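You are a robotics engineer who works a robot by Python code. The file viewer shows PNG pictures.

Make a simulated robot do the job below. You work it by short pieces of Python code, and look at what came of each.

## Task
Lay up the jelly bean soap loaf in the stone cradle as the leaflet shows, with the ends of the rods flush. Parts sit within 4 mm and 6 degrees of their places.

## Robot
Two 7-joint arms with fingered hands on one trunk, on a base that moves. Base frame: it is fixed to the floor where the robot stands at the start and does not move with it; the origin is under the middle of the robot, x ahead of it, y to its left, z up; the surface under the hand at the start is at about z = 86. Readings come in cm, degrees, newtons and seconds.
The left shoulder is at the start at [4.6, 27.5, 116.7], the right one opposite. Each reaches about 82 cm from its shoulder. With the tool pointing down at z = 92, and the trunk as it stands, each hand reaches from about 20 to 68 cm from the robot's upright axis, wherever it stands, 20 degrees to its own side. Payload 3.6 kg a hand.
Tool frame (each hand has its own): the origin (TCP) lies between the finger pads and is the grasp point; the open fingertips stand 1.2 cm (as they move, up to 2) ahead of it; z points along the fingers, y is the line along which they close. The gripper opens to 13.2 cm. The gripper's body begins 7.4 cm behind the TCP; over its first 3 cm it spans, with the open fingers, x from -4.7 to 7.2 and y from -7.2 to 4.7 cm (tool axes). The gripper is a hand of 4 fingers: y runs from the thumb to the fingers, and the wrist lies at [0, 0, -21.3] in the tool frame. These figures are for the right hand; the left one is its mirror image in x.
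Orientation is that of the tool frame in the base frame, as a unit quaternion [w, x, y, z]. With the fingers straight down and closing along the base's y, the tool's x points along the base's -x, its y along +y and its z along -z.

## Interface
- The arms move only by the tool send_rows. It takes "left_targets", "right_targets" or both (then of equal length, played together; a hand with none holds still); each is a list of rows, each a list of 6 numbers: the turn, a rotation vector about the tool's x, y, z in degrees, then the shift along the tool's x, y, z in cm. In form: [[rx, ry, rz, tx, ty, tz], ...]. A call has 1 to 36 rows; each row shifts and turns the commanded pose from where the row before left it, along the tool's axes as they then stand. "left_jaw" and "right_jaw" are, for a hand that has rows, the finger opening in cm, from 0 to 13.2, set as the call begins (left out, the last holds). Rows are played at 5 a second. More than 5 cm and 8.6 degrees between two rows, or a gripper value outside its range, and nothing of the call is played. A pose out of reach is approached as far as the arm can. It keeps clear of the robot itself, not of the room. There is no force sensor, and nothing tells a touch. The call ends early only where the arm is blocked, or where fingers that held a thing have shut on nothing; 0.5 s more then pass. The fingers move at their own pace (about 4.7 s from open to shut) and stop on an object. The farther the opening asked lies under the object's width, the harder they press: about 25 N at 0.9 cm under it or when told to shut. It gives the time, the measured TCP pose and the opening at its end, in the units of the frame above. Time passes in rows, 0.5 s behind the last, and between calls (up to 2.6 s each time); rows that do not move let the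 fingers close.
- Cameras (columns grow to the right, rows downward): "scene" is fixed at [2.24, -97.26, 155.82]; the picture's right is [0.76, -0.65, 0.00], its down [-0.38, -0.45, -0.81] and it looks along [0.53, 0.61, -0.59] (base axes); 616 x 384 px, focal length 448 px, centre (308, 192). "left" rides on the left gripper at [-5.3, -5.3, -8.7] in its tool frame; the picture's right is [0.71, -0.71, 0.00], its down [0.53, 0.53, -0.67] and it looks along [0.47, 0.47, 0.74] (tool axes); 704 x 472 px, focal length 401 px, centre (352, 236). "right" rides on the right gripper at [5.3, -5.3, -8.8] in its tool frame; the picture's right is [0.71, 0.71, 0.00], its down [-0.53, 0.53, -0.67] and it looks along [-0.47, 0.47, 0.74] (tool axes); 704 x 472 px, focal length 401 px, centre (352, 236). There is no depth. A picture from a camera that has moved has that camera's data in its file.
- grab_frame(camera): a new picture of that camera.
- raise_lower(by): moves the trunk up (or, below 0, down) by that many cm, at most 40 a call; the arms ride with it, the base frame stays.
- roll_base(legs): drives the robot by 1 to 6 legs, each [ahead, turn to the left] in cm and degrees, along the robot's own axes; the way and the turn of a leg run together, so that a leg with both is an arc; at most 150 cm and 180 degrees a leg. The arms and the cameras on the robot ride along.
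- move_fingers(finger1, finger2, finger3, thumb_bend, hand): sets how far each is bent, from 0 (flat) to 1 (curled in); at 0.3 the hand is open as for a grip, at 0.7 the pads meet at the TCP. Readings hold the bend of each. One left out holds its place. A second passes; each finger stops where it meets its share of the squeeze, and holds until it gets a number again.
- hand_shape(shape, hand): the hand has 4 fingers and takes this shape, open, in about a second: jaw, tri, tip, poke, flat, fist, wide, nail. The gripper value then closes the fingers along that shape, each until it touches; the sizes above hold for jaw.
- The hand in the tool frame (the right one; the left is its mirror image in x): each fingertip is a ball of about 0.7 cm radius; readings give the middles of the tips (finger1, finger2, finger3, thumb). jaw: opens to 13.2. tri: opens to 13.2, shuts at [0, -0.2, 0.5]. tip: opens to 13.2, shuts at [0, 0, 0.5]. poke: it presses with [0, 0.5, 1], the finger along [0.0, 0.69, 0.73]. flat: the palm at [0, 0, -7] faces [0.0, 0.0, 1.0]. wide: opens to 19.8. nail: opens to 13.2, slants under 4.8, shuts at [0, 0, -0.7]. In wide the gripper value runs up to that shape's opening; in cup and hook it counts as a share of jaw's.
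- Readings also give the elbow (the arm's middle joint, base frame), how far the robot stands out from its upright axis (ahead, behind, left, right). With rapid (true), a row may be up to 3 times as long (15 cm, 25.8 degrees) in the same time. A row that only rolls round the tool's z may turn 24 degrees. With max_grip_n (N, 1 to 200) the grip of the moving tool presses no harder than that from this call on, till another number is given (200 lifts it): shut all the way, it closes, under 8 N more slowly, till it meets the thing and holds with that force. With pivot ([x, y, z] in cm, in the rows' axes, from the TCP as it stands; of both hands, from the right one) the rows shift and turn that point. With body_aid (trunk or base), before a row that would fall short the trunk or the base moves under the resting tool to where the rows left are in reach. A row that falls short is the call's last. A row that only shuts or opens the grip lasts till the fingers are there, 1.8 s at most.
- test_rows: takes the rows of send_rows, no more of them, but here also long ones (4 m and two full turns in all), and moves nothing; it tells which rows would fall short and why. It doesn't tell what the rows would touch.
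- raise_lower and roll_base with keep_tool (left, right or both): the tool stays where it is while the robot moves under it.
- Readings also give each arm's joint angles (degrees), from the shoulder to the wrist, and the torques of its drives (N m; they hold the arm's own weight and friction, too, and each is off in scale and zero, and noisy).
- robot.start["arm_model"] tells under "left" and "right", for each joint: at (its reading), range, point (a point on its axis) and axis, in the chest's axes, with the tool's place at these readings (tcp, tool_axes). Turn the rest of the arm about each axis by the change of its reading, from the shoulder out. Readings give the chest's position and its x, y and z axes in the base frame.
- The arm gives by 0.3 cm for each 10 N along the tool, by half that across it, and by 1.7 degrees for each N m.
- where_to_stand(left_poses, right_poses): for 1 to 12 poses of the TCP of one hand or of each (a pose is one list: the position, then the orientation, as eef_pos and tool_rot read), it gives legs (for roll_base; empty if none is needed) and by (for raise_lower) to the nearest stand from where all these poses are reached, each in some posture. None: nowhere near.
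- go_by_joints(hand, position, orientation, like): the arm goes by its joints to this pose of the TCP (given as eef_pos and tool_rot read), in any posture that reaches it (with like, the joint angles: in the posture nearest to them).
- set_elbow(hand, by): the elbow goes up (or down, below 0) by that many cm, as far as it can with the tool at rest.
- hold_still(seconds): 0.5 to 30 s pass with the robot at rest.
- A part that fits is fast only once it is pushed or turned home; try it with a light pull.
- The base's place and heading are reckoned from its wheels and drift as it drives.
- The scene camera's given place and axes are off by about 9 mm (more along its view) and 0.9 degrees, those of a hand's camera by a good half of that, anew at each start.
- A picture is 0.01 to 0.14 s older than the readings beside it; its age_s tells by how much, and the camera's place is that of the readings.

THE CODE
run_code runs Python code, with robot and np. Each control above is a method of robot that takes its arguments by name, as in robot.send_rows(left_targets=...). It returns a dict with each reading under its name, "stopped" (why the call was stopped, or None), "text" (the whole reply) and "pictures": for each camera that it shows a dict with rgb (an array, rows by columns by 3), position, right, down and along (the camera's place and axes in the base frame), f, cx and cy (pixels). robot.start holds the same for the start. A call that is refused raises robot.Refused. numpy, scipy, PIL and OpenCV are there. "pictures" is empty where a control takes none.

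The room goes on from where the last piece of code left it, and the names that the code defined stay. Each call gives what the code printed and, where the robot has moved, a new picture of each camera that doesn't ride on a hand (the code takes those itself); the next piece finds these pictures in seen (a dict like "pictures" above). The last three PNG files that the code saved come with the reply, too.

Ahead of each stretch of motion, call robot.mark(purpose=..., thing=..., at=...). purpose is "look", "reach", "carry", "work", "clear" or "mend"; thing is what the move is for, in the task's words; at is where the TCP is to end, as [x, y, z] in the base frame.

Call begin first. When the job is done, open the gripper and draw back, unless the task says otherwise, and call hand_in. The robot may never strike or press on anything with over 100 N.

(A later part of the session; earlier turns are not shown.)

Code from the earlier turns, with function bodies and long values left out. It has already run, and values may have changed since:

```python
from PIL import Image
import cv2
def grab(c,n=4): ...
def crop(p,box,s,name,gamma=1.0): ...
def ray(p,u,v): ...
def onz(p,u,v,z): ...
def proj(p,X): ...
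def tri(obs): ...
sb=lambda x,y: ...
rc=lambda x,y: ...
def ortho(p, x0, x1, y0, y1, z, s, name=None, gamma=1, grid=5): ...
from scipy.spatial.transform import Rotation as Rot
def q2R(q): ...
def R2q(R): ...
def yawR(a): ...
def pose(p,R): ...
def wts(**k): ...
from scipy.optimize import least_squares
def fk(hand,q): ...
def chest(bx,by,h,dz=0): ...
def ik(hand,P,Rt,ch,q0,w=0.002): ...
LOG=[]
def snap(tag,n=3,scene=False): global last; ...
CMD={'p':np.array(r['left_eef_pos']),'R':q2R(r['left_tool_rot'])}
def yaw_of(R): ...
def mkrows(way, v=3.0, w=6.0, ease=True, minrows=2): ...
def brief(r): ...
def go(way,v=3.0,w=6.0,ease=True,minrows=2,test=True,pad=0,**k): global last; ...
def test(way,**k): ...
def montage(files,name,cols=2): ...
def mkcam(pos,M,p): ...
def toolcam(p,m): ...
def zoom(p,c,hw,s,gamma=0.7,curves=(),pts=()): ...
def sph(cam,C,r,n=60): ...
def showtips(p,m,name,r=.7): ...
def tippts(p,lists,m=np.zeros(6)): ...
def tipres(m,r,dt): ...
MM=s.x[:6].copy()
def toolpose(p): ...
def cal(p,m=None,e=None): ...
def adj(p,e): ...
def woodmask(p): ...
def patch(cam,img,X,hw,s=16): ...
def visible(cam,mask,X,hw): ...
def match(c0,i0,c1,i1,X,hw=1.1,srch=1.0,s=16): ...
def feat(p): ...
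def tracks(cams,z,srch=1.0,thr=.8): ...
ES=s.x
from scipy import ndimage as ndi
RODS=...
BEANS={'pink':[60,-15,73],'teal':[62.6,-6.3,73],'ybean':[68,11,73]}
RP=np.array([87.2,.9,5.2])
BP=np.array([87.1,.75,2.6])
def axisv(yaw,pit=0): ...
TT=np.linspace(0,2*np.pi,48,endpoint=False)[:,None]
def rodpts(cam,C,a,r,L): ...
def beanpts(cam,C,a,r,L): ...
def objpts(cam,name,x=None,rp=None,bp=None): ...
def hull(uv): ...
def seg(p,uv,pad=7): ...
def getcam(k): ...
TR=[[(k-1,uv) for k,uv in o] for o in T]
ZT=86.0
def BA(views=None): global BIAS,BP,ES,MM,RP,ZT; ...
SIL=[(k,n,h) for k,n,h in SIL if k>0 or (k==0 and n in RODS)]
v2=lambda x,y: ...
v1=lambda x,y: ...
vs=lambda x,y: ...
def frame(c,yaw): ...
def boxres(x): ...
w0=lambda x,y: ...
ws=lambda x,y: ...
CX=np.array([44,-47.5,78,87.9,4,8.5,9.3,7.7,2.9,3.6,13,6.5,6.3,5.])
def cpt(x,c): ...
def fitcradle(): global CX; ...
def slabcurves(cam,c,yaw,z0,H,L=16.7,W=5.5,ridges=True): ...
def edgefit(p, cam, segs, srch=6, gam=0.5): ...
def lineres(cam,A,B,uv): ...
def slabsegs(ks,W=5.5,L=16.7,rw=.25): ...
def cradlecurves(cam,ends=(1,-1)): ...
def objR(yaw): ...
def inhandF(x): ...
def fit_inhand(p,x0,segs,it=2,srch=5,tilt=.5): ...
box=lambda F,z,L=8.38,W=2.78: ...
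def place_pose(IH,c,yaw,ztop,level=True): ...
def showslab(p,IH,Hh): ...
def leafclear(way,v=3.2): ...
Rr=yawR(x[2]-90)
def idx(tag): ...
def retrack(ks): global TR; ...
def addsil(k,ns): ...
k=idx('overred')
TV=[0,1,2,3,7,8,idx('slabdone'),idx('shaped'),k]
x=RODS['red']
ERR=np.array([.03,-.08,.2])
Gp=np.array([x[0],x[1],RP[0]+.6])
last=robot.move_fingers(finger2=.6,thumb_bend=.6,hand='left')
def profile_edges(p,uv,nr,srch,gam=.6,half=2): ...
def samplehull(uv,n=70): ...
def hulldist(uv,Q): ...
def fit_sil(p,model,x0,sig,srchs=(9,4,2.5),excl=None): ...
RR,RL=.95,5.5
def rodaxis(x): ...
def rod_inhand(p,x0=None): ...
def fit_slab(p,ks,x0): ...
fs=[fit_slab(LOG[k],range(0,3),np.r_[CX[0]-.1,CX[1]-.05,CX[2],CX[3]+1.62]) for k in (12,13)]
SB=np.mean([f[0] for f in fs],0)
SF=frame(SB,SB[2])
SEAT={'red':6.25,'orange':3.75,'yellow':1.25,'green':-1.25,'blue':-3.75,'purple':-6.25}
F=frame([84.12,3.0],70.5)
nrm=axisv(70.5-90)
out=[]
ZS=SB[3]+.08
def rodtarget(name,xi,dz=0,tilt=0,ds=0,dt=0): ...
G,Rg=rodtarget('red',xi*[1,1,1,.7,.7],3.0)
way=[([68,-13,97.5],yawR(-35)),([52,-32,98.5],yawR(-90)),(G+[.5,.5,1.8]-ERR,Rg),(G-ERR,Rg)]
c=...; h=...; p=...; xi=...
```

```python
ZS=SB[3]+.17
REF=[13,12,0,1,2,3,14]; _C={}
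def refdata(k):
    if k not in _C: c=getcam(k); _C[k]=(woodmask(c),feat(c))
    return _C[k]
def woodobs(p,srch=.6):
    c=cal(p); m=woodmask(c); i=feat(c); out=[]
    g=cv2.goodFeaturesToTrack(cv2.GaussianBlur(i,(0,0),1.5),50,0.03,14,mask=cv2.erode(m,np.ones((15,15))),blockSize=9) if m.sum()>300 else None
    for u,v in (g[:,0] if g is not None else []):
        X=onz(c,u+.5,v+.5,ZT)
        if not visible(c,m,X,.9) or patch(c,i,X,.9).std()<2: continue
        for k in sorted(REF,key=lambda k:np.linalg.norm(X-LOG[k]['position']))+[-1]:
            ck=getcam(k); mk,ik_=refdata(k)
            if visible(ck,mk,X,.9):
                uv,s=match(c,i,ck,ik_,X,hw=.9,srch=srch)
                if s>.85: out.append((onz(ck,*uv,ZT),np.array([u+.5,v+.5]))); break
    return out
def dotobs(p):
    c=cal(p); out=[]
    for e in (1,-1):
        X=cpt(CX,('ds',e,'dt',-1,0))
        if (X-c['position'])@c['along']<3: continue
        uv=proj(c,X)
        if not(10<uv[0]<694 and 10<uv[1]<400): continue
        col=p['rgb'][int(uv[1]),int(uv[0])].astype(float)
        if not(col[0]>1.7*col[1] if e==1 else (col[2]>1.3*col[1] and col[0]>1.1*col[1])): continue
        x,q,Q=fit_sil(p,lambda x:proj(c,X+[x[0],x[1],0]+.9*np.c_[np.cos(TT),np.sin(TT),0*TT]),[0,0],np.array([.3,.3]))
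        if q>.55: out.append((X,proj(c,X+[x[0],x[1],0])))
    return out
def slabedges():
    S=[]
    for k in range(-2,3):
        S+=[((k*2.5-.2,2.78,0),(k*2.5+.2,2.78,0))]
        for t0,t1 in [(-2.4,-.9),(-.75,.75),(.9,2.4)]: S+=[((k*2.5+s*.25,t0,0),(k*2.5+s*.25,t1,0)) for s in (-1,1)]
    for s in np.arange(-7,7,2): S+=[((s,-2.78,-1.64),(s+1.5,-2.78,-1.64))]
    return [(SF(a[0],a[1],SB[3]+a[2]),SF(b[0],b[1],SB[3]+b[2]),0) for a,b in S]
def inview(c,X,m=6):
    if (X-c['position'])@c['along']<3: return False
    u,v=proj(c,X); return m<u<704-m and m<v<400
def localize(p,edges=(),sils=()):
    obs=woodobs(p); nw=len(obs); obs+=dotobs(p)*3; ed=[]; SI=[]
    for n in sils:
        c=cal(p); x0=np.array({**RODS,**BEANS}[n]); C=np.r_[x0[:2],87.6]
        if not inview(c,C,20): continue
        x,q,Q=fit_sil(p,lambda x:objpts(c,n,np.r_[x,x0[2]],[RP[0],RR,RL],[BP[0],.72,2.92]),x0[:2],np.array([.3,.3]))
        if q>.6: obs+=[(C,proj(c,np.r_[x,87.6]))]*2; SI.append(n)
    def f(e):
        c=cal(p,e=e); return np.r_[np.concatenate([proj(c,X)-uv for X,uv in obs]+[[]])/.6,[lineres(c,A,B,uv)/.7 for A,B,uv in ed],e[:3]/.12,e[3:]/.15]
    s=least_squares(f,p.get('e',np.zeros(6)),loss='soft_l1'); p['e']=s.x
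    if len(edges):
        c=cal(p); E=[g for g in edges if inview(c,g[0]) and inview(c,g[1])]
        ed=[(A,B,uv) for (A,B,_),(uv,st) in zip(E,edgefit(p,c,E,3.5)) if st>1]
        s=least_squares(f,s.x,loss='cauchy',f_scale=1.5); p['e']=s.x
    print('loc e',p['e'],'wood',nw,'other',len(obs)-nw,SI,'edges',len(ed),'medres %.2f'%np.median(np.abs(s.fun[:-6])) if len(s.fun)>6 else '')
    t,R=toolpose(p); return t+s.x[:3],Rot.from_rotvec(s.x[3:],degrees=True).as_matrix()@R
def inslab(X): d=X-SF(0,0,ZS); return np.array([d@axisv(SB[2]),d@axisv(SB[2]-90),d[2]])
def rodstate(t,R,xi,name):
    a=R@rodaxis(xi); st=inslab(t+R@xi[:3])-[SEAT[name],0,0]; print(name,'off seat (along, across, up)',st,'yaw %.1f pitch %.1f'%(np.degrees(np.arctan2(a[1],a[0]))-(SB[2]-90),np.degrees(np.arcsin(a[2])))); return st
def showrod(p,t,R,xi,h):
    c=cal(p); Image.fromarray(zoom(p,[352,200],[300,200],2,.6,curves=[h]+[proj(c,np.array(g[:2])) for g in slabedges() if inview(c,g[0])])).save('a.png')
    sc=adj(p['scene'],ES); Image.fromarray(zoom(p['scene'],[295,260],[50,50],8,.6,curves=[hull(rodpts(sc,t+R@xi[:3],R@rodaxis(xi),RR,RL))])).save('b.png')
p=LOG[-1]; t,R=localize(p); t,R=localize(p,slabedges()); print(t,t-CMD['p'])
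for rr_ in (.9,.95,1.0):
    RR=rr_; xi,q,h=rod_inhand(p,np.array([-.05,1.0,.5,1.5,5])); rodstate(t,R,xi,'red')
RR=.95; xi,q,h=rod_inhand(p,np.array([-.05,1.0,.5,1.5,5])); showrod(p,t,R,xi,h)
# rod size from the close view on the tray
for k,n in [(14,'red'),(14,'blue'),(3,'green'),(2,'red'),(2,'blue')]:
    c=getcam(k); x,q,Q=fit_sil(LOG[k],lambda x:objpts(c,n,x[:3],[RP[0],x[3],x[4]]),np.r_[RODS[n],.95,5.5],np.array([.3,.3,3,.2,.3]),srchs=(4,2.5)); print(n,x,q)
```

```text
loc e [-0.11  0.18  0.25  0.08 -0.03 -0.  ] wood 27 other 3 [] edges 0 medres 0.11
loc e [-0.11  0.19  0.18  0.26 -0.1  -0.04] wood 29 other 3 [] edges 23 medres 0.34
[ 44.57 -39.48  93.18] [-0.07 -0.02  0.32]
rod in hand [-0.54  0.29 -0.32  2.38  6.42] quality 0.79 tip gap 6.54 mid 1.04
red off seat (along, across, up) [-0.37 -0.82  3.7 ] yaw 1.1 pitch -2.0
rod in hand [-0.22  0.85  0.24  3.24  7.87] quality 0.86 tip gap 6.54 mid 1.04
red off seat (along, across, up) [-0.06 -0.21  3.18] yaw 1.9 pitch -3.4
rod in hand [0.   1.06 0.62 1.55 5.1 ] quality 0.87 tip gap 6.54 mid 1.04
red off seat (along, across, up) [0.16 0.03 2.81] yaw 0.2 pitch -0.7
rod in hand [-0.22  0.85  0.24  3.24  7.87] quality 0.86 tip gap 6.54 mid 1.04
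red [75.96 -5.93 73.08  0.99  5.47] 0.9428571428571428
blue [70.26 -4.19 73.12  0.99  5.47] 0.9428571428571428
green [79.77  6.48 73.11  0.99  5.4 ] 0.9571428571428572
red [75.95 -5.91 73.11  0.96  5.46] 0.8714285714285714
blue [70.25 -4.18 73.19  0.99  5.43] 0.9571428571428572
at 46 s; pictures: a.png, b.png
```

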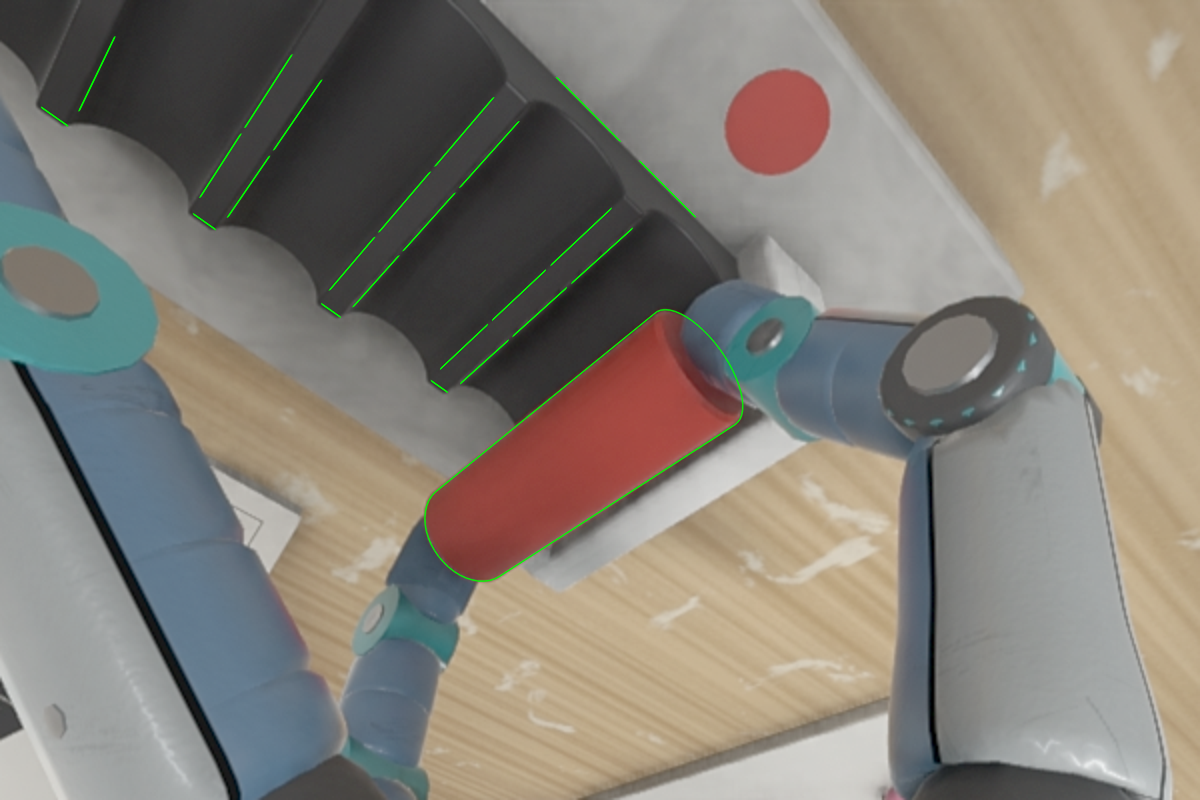

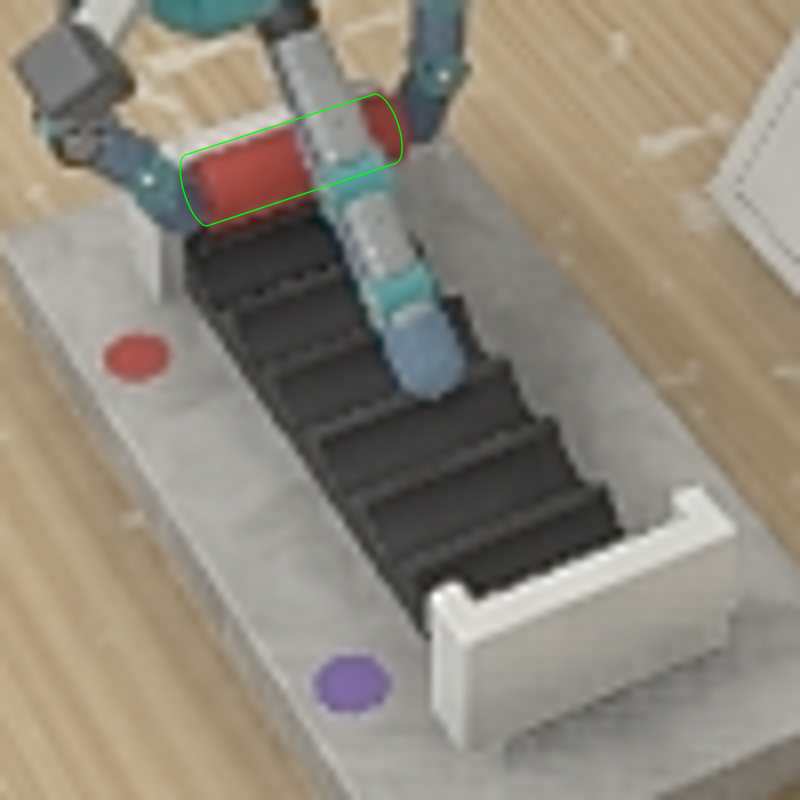

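```python
RR,RL=.995,5.5; ZS=SB[3]+.2
def slabvec(st): return axisv(SB[2])*st[0]+axisv(SB[2]-90)*st[1]+np.array([0,0,st[2]])
xi,q,h=rod_inhand(p,np.array([0,1.04,.6,1.5,5])); st=rodstate(t,R,xi,'red')
G=CMD['p']-slabvec(st)+[0,0,.03]
go([(G+[0,0,1.4],Rg),(G,Rg)],v=.8)
p=snap('seatred'); xi,q,h=rod_inhand(p,xi); localize(p); t,R=localize(p,slabedges()); print(t-CMD['p']); st=rodstate(t,R,xi,'red'); showrod(p,t,R,xi,h)
```

```text
rod in hand [-0.01  1.05  0.6   1.62  5.19] quality 0.87 tip gap 6.54 mid 1.04
red off seat (along, across, up) [0.14 0.02 2.81] yaw 0.3 pitch -0.7
6 rows t 47.7 stop None pos [44.44, -39.62, 90.57] err [-0.15 -0.03  0.49] roterr [-0.32  0.13  0.02] yaw -103.9 w 9.25 
  bend [0.0, 0.47, 0.0, 0.6] tips [[-10.29, -0.06, -1.52], [0.04, 4.42, 0.68], [10.46, 0.01, -1.82], [-0.04, -2.04, 0.54]] 
  q [89.5, 56.2, -90.3, 107.7, -89.7, 75.1, -54.6] tq [14.93, 1.58, 4.65, 0.08, -0.21, 0.02, 0.03] elbow [62.13, -18.71, 120.15] chest [9.63, -5.42, 114.1]
rod in hand [-0.    1.17  0.52  1.64  5.64] quality 0.84 tip gap 6.46 mid 1.19
loc e [-0.18  0.1   0.09  0.09  0.06  0.07] wood 22 other 3 [] edges 0 medres 0.16
loc e [-0.18  0.13  0.01  0.3   0.01  0.02] wood 22 other 3 [] edges 25 medres 0.41
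[-0.15 -0.07  0.33]
red off seat (along, across, up) [-0.06  0.05  0.13] yaw 0.3 pitch -1.3
at 48 s; pictures: scene, a.png, b.png
```

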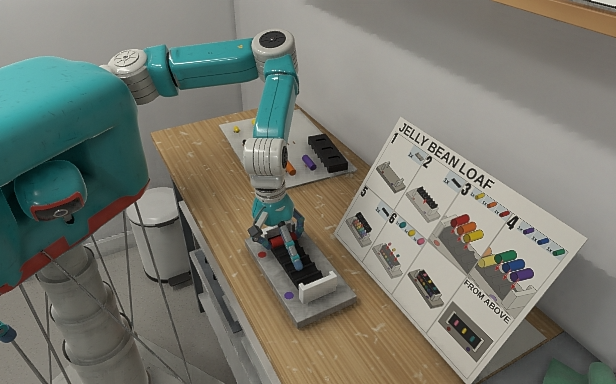

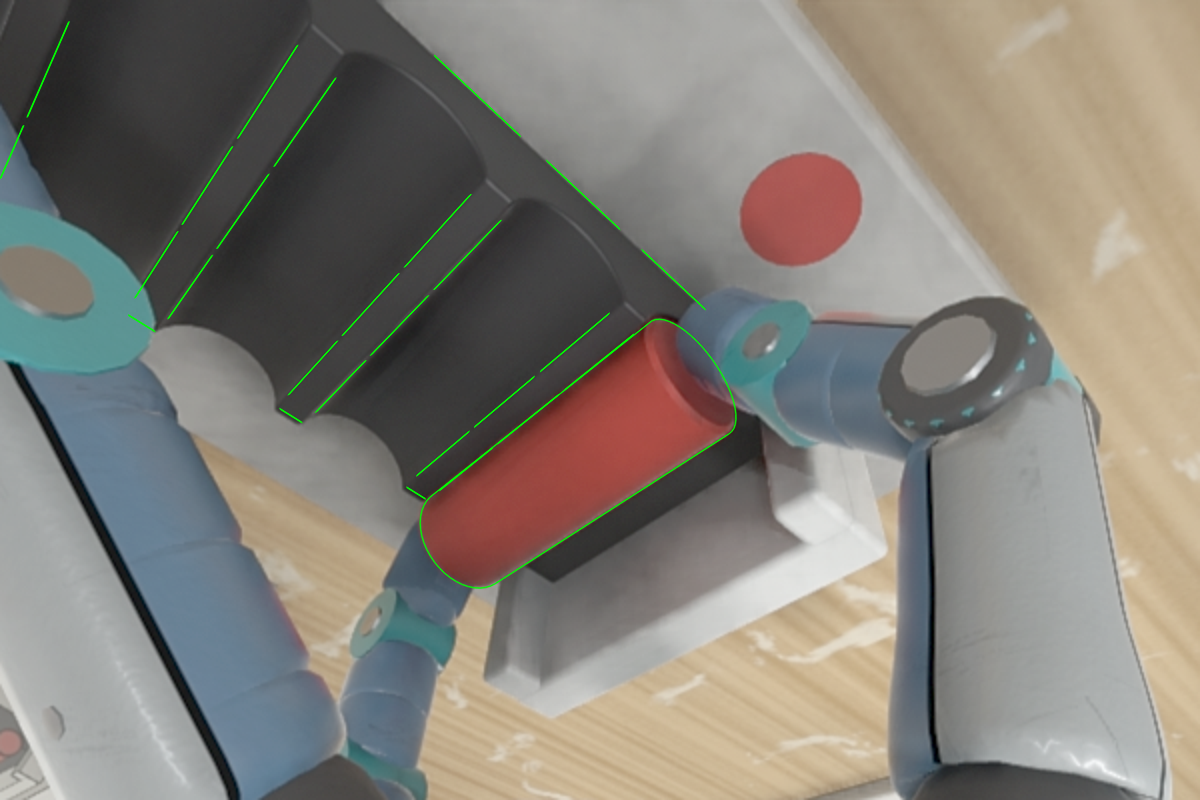

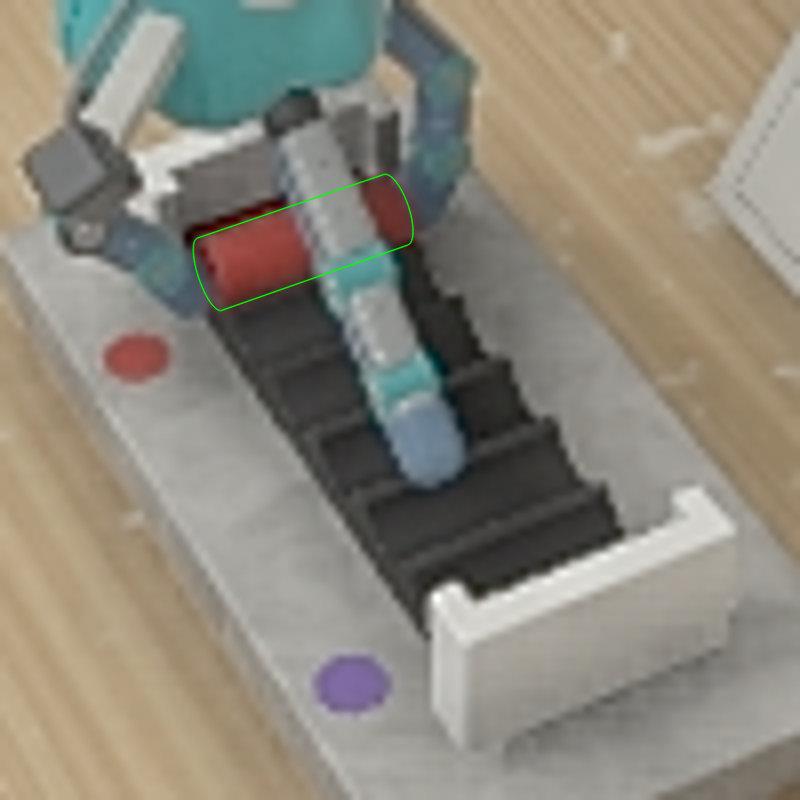

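```python
ZS+=.1
PLACED={}
def checkrods(p,names):
    c=cal(p); cs=[]
    for n in names:
        model=lambda x:rodpts(c,SF(SEAT[n]+x[0],x[1],ZS+x[2]),axisv(SB[2]-90+x[3],x[4]),RR,RL)
        if not inview(c,SF(SEAT[n],0,ZS),20): continue
        x,q,Q=fit_sil(p,model,np.zeros(5),np.array([.1,.5,.1,1,1])); PLACED[n]=x; print(n,'placed off',x,'q %.2f'%q); cs.append(hull(model(x)))
    return cs
def release(name,f2=.46,th=.48,dz=4.0):
    global last
    robot.mark(purpose="clear",thing=name+" rod",at=(CMD['p']+[0,0,dz]).tolist())
    last=robot.move_fingers(finger2=f2,thumb_bend=th,hand='left'); print(last['left_bend'],last['left_fingertips'])
    go([(CMD['p']+[0,0,dz],CMD['R'])],v=1.4)
    p=snap('after'+name); localize(p); localize(p,freeedges()); return p
DONE=[]
def freeedges():
    out=[]
    for g in slabedges():
        m=inslab((g[0]+g[1])/2)
        if m[2]<-1 or all(not(-1.15<m[0]-SEAT[n]<2.0) for n in DONE): out.append(g)
    return out
DONE.append('red')
p=release('red',f2=.43)
cs=checkrods(p,DONE); Image.fromarray(zoom(p,[352,200],[300,200],2.2,.6,curves=cs)).save('a.png')
```

```text
[0.0, 0.43, 0.0, 0.48] [[-10.33, 0.02, -1.68], [0.01, 5.14, 0.58], [10.46, 0.01, -1.82], [-0.01, -4.32, 0.48]]
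5 rows t 50.2 stop None pos [44.54, -39.78, 94.26] err [-0.05 -0.19  0.18] roterr [-0.16  0.11  0.03] yaw -103.9 w 9.9 
  bend [0.0, 0.43, 0.0, 0.48] tips [[-10.33, 0.02, -1.68], [0.01, 5.14, 0.58], [10.46, 0.01, -1.82], [-0.01, -4.32, 0.48]] 
  q [92.8, 58.0, -87.9, 108.3, -85.6, 78.7, -55.6] tq [18.08, 1.87, 7.07, -0.45, -0.02, 0.01, 0.05] elbow [61.93, -17.75, 121.77] chest [9.66, -5.45, 114.1]
loc e [-0.11  0.08 -0.03  0.06  0.02  0.08] wood 31 other 3 [] edges 0 medres 0.09
loc e [-0.13  0.09 -0.09  0.17 -0.09  0.02] wood 31 other 3 [] edges 20 medres 0.23
red placed off [-0.17 -0.11  0.26  1.9  -4.62] q 1.00
at 50 s; pictures: scene, a.png
```

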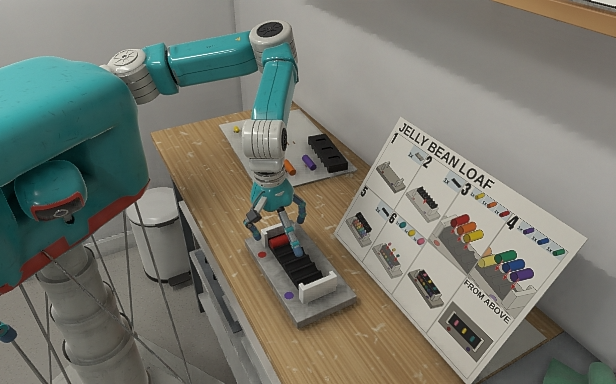

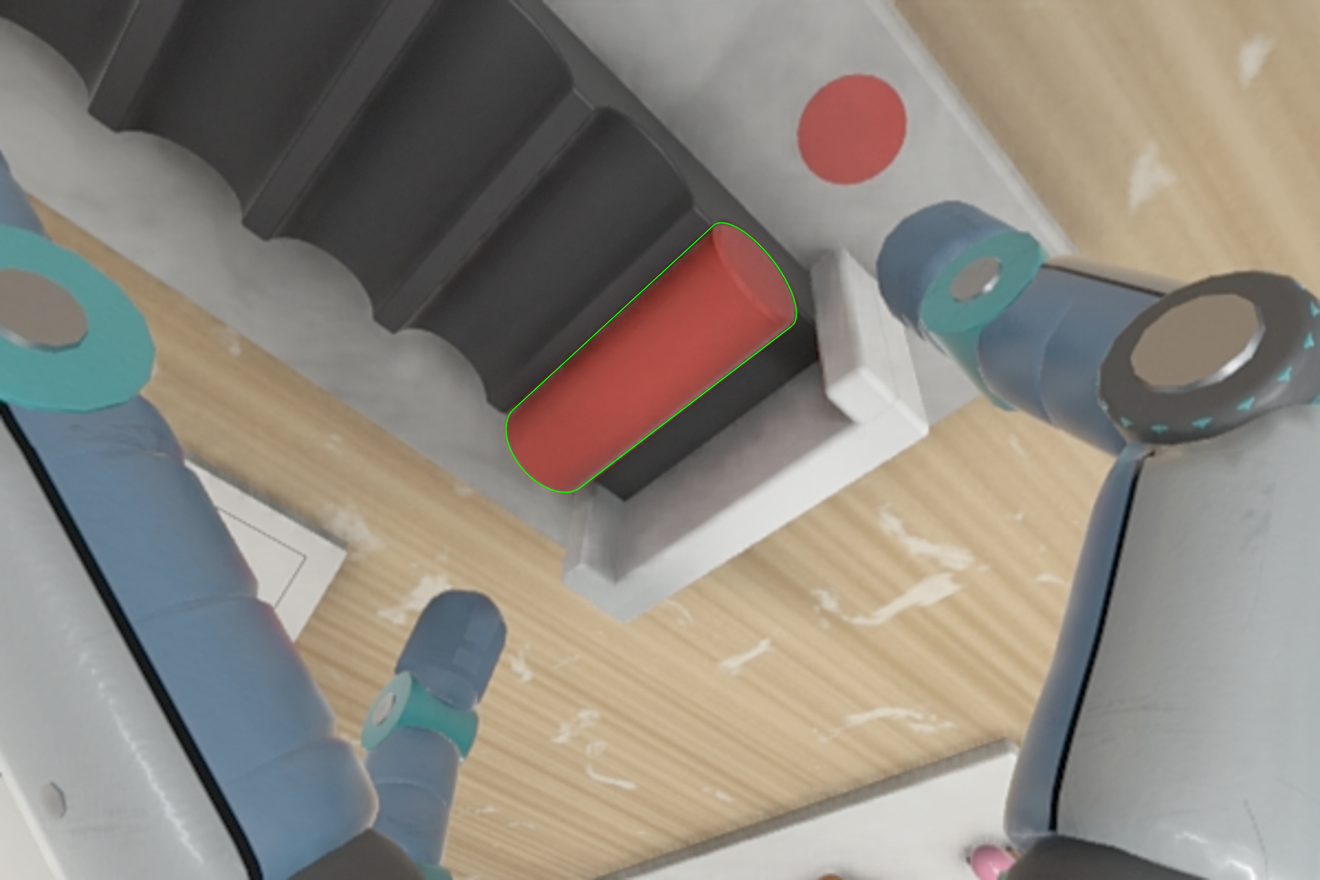

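```python
def rodpts(cam,C,a,r,L,bev=.06):
    b=np.cross(a,[0,0,1.]);b/=np.linalg.norm(b);c=np.cross(a,b); ring=(b*np.cos(TT)+c*np.sin(TT))
    return proj(cam,np.concatenate([C+s*a*(L/2-u)+ring*(r-bev+u) for s in (1,-1) for u in (0,bev)]))
def checkrods(p,names):
    c=cal(p); cs=[]
    for n in names:
        model=lambda x:rodpts(c,SF(SEAT[n]+x[0],x[1],ZS+x[2]),axisv(SB[2]-90+x[3],0),x[4],x[5])
        if not inview(c,SF(SEAT[n],0,ZS),20): continue
        x,q,Q=fit_sil(p,model,np.r_[np.zeros(4),1,5.55],np.array([.1,.5,.03,1,.02,.05])); PLACED[n]=x; print(n,'placed off',x,'q %.2f'%q); cs.append(hull(model(x)))
    return cs
p=LOG[-1]; cs=checkrods(p,DONE); Image.fromarray(zoom(p,[345,160],[95,80],6,.45)).save('b.png')
for k,n in [(14,'red'),(14,'blue'),(3,'green'),(2,'blue')]:
    c=getcam(k); x,q,Q=fit_sil(LOG[k],lambda x:objpts(c,n,x[:3],[RP[0],x[3],x[4]]),np.r_[RODS[n],.95,5.5],np.array([.3,.3,3,.2,.3]),srchs=(4,2.5)); print(n,x.round(3).tolist(),q)
ONTRAY=lambda:[n for n in list(RODS)+list(BEANS) if n not in DONE]
def hover_rod(name):
    x=RODS[name]; Rr=yawR(x[2]-90); P0=CMD['p']
    robot.mark(purpose="reach",thing=name+" rod",at=[float(x[0]),float(x[1]),88.3])
    H=np.array([x[0],x[1],91.8]); M=np.array([51,-31,98.]); u=(H-M)*[1,1,0]; u/=np.linalg.norm(u)
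    way=[(np.r_[P0[:2]+[.6,2.0],96.6],yawR(-100)),(M,yawR(-75)),(H-2.5*u+[0,0,3.2],yawR(x[2]-94)),(H,Rr)]
    lc=leafclear(way); assert lc>3,lc
    go(way,v=3.4,w=7.5)
    p=snap('over'+name); t,R=localize(p,sils=[n for n in ONTRAY() if n!=name]); c=cal(p)
    y,q,Q=fit_sil(p,lambda y:objpts(c,name,y,[RP[0],RR,RL]),x,np.array([.5,.5,3])); print(name,y,'moved',y-x,'q %.2f'%q,'tcp-cmd',t-CMD['p'])
    Image.fromarray(zoom(p,[352,236],[352,236],1.5,.7,curves=[hull(objpts(c,name,y))])).save('a.png')
    return y,q,t-CMD['p']
y,q,err=hover_rod('orange')
```

```text
red placed off [-0.05 -0.01 -0.   -0.1   1.02  5.54] q 1.00
red [75.965, -5.911, 73.12, 0.994, 5.514] 0.9714285714285714
blue [70.269, -4.179, 73.154, 0.995, 5.508] 0.9571428571428572
green [79.772, 6.487, 73.07, 0.993, 5.5] 0.9571428571428572
blue [70.25, -4.169, 73.154, 0.994, 5.496] 0.9714285714285714
15 rows t 53.6 stop None pos [66.47, -16.56, 91.92] err [0.08 0.04 0.12] roterr [0.02 0.11 0.1 ] yaw -16.4 w 9.9 
  bend [0.0, 0.43, 0.0, 0.48] tips [[-10.33, 0.02, -1.68], [0.01, 5.14, 0.58], [10.46, 0.01, -1.82], [-0.01, -4.32, 0.48]] 
  q [77.9, 112.0, -94.3, 122.8, -82.7, 66.3, -12.3] tq [6.85, 2.13, 6.18, 0.3, -0.18, -0.11, 0.11] elbow [65.53, 10.12, 124.58] chest [9.65, -5.4, 114.04]
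loc e [ 0.11 -0.03  0.12 -0.   -0.07  0.09] wood 15 other 4 ['pink', 'teal'] edges 0 medres 0.16
orange [ 66.43 -16.61  73.08] moved [ 0.03 -0.01 -0.39] q 1.00 tcp-cmd [ 0.09 -0.05  0.23]
at 54 s; pictures: scene, b.png, a.png
```

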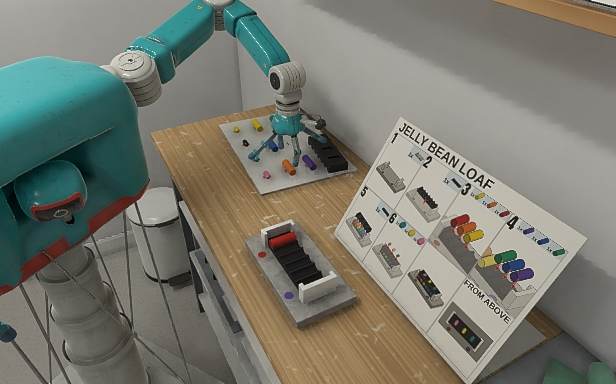

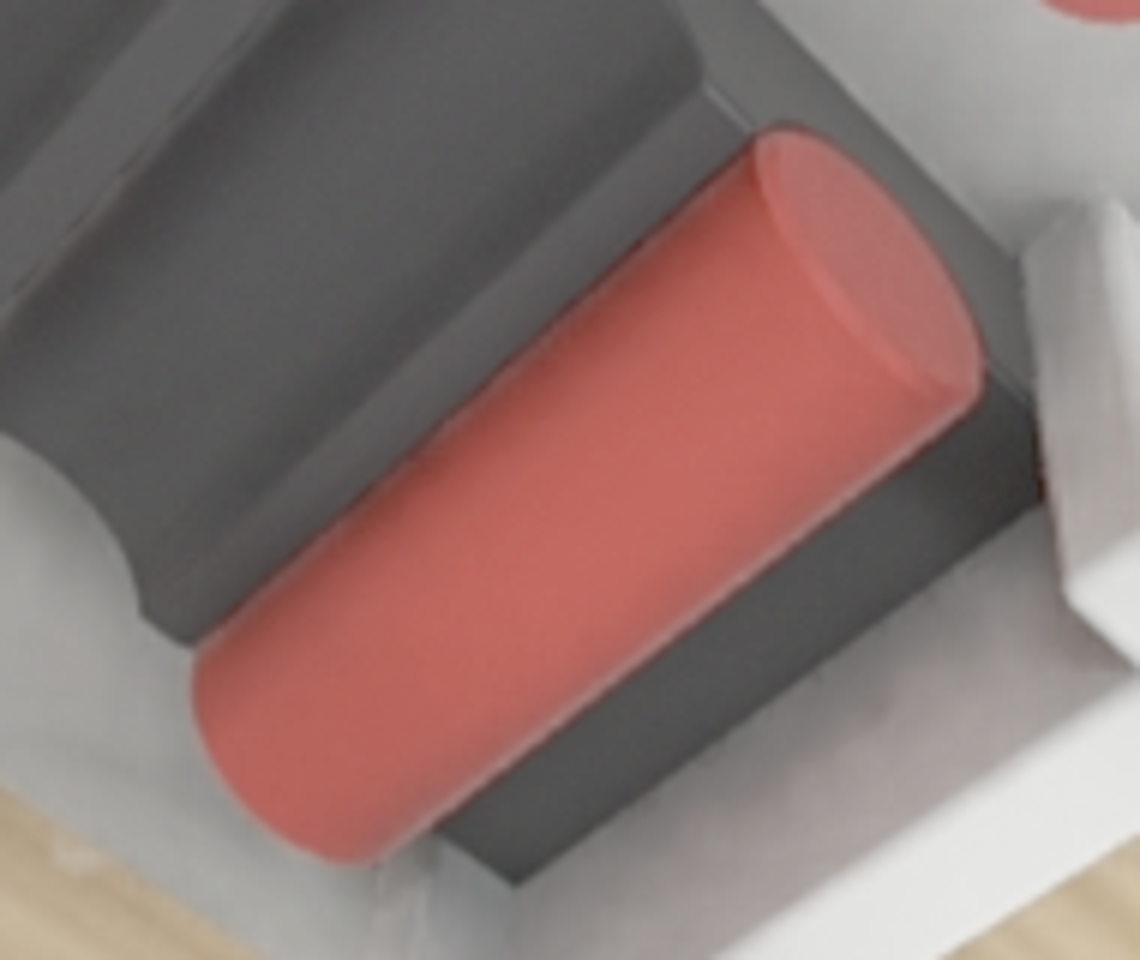

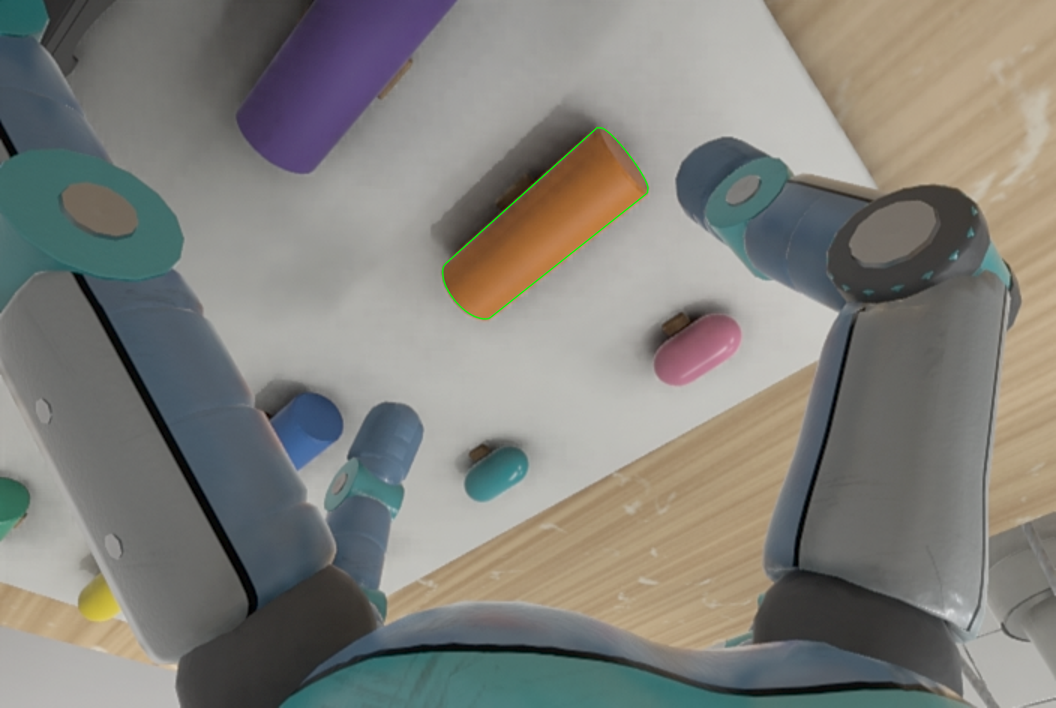

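```python
def pick_rod(name,y,err,lean=0):
    global last
    Rr=yawR(y[2]-90)*Rot.from_euler('y',lean,degrees=True); Gp=np.array([y[0],y[1],RP[0]+.08])-Rr.apply([0,0,.52])-err
    go([(Gp+[0,0,1.8],Rr),(Gp,Rr)],v=1.2)
    last=robot.move_fingers(finger2=.62,thumb_bend=.54,hand='left'); print(last['left_bend'],last['left_fingertips'])
    p=snap('grip'+name); xi,q,h=rod_inhand(p); tp=p['tips']
    if 6.2<tp[1,1]-tp[3,1]<7.0 and q>.6:
        robot.mark(purpose="carry",thing=name+" rod",at=SF(SEAT[name],0,ZS+.6).tolist())
        go([(CMD['p']+[0,0,3.5],Rr)],v=1.3)
        p=snap('lift'+name); xi,q,h=rod_inhand(p)
    Image.fromarray(zoom(p,[352,236],[200,160],2,.7,curves=[h])).save('c.png')
    return xi,q
xi,q=pick_rod('orange',y,err,-4)
```

```text
6 rows t 55.1 stop None pos [66.34, -16.65, 88.21] err [ 0.04 -0.1   0.16] roterr [0.04 0.17 0.01] yaw -16.9 w 9.9 
  bend [0.0, 0.43, 0.0, 0.48] tips [[-10.33, 0.02, -1.68], [0.01, 5.14, 0.58], [10.46, 0.01, -1.82], [-0.01, -4.32, 0.48]] 
  q [73.4, 109.5, -96.5, 125.2, -92.7, 59.6, -5.6] tq [6.94, 2.45, 5.58, 0.16, -0.22, -0.24, 0.13] elbow [65.73, 9.18, 123.91] chest [9.65, -5.4, 114.04]
[0.0, 0.5, 0.0, 0.54] [[-10.33, 0.02, -1.68], [0.02, 3.89, 0.68], [10.46, 0.01, -1.82], [0.07, -3.31, 0.49]]
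rod in hand [ 0.    0.16  0.63 -0.37 -0.76] quality 0.87 tip gap 7.20 mid 0.29
at 56 s; pictures: scene, c.png
```

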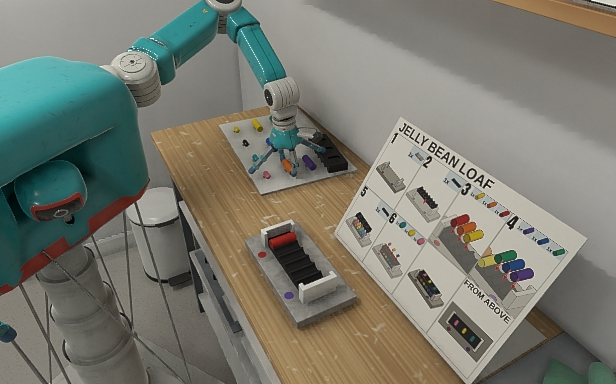

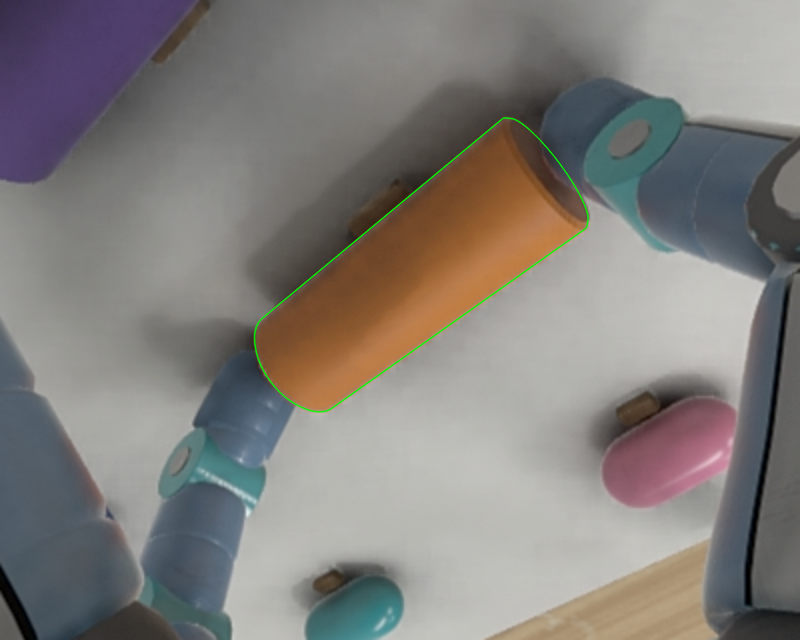

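```python
last=robot.hold_still(seconds=1.0); print(last['left_bend'],last['left_fingertips'])
def lift_rod(name):
    p=snap('grip'+name); xi,q,h=rod_inhand(p); tp=p['tips']; ok=False
    if 6.2<tp[1,1]-tp[3,1]<6.85 and q>.6:
        robot.mark(purpose="carry",thing=name+" rod",at=SF(SEAT[name],0,ZS+.6).tolist())
        go([(CMD['p']+[0,0,3.5],CMD['R'])],v=1.3)
        p=snap('lift'+name); xi,q,h=rod_inhand(p); ok=q>.6
    Image.fromarray(zoom(p,[352,236],[200,160],2,.7,curves=[h])).save('c.png')
    return xi,ok
xi,ok=lift_rod('orange')
```

```text
[0.0, 0.53, 0.0, 0.54] [[-10.33, 0.02, -1.68], [-0.06, 3.35, 0.71], [10.46, 0.01, -1.82], [0.07, -3.31, 0.49]]
rod in hand [ 0.01  0.07  0.68 -0.05 -0.05] quality 0.86 tip gap 6.66 mid 0.02
5 rows t 58.8 stop None pos [66.27, -16.56, 91.73] err [-0.03 -0.01  0.18] roterr [-0.2   0.09 -0.01] yaw -16.9 w 9.59 
  bend [0.0, 0.53, 0.0, 0.54] tips [[-10.33, 0.02, -1.68], [-0.06, 3.35, 0.71], [10.46, 0.01, -1.82], [0.04, -3.24, 0.66]] 
  q [76.1, 112.6, -92.8, 126.3, -88.3, 65.0, -7.9] tq [6.94, 1.53, 6.22, -0.03, -0.13, -0.11, 0.08] elbow [65.4, 10.58, 124.6] chest [9.64, -5.4, 114.04]
rod in hand [ 0.11  0.25  0.84 -0.18  0.1 ] quality 0.84 tip gap 6.59 mid 0.05
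at 59 s; pictures: scene, c.png
```

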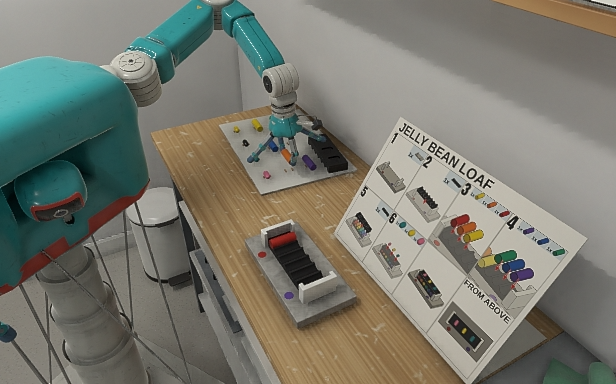

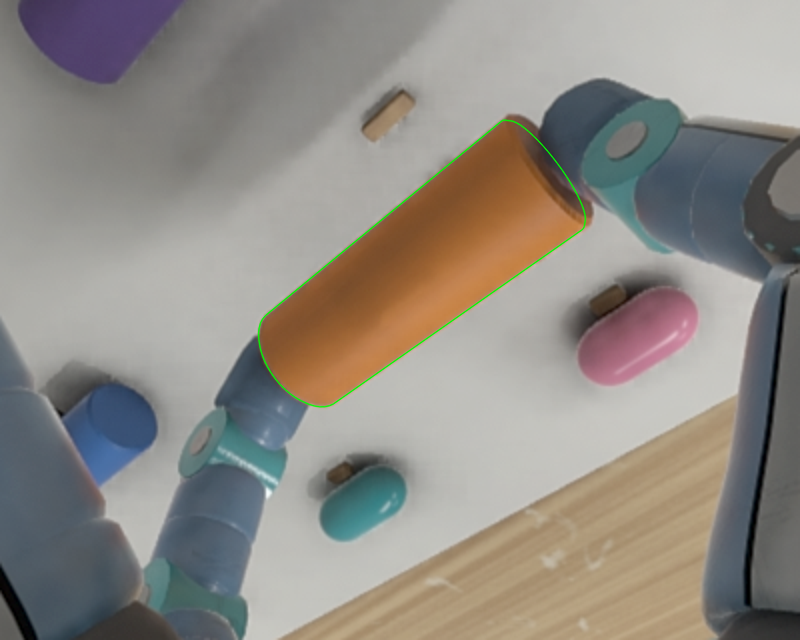

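```python
def rod_inhand(p,x0=None):
    tc=toolcam(p,MM); tp=p['tips']; x0=[0,(tp[1,1]+tp[3,1])/2,.66,0,0,RR]
    model=lambda x:rodpts(tc,x[:3],rodaxis(x),x[5],RL)
    x,q,Q=fit_sil(p,model,x0,np.array([.1,.015,.1,1,1,.02]),srchs=(7,3.5,2.5),excl=[sph(tc,tp[3],.85)]); print('rod in hand',x,'quality %.2f'%q,'tip gap %.2f mid %.2f'%(tp[1,1]-tp[3,1],(tp[1,1]+tp[3,1])/2))
    return x[:5],q,hull(model(x))
def locate(p):
    localize(p); return localize(p,freeedges())
def carry_rod(name,xi,tilt=0):
    ERR=np.array([-.07,-.04,.28]); G,Rg=rodtarget(name,xi*[1,1,1,.7,.7],2.6,tilt); P0=CMD['p']; M=np.array([52,-31,98.]); u=(M-P0)*[1,1,0]; u/=np.linalg.norm(u)
    way=[(P0+4*u+[0,0,3.6],yawR(-25)),(M,yawR(-80))]
    if SEAT[name]<2: way+=[(SF(7.5,.8,96.8),yawR(-97))]
    way+=[(G+[.25,.9,2.0]-ERR,Rg),(G-ERR,Rg)]
    lc=leafclear(way); assert lc>3,lc
    go(way,v=3.2,w=7)
    p=snap('hover'+name); xi,q,h=rod_inhand(p); t,R=locate(p); print('tcp-cmd',t-CMD['p']); st=rodstate(t,R,xi,name); showrod(p,t,R,xi,h)
    print('side fingertips at seat',[inslab(t+R@p['tips'][i])-st+[0,0,ZS-CX[3]] for i in (0,2)])
    return st,q
def lower_rod(name,st):
    G=CMD['p']-slabvec(st)+[0,0,.02]; Rg=CMD['R']
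    go([(G+[0,0,1.4],Rg),(G,Rg)],v=.8)
    p=snap('seat'+name); xi,q,h=rod_inhand(p); t,R=locate(p); print('tcp-cmd',t-CMD['p']); st=rodstate(t,R,xi,name); showrod(p,t,R,xi,h); return st,q
xi,q,h=rod_inhand(LOG[-1])
st,q=carry_rod('orange',xi)
if q>.6 and np.abs(st-[0,0,2.6]).max()<.4: st,q=lower_rod('orange',st)
```

```text
rod in hand [-0.03  0.05  0.6  -0.23 -0.01  0.97] quality 0.89 tip gap 6.59 mid 0.05
17 rows t 62.7 stop None pos [44.95, -42.24, 93.04] err [-0.1   0.01  0.16] roterr [-0.16  0.01 -0.05] yaw -102.5 w 9.59 
  bend [0.0, 0.53, 0.0, 0.54] tips [[-10.33, 0.02, -1.68], [-0.06, 3.35, 0.71], [10.46, 0.01, -1.82], [0.04, -3.24, 0.66]] 
  q [91.1, 55.6, -88.0, 99.7, -82.1, 76.4, -61.5] tq [18.38, 2.42, 7.12, -0.16, -0.16, -0.27, 0.07] elbow [61.16, -18.95, 120.8] chest [9.65, -5.42, 114.07]
rod in hand [-0.03  0.05  0.61  0.31  0.72  1.  ] quality 0.87 tip gap 6.59 mid 0.05
loc e [-0.05  0.1   0.09  0.21 -0.01  0.07] wood 24 other 3 [] edges 0 medres 0.07
loc e [-0.07  0.11  0.03  0.34 -0.12 -0.01] wood 26 other 3 [] edges 25 medres 0.26
tcp-cmd [-0.22  0.02  0.12]
orange off seat (along, across, up) [ 0.03 -0.16  2.43] yaw 0.4 pitch -0.7
side fingertips at seat [array([-6.56, -0.01,  4.23]), array([14.23, -0.07,  4.43])]
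6 rows t 64.3 stop None pos [45.21, -42.45, 90.79] err [ 0.01 -0.14  0.32] roterr [-0.16  0.01 -0.05] yaw -102.5 w 9.59 
  bend [0.0, 0.53, 0.0, 0.54] tips [[-10.33, 0.02, -1.68], [-0.06, 3.35, 0.71], [10.46, 0.01, -1.82], [0.04, -3.24, 0.66]] 
  q [88.8, 54.5, -89.0, 98.9, -84.3, 74.3, -61.4] tq [18.09, 2.69, 6.58, 0.45, -0.07, -0.13, 0.14] elbow [61.15, -19.29, 119.76] chest [9.64, -5.43, 114.07]
rod in hand [-0.04  0.06  0.63  0.13  0.6   1.02] quality 0.86 tip gap 6.59 mid 0.05
loc e [-0.1   0.01  0.04  0.13  0.09  0.06] wood 16 other 3 [] edges 0 medres 0.14
loc e [-0.12  0.02 -0.03  0.36  0.02 -0.03] wood 16 other 3 [] edges 24 medres 0.46
tcp-cmd [-0.17 -0.05  0.18]
orange off seat (along, across, up) [-0.08  0.07  0.06] yaw 0.3 pitch -0.5
at 64 s; pictures: scene, a.png, b.png
```

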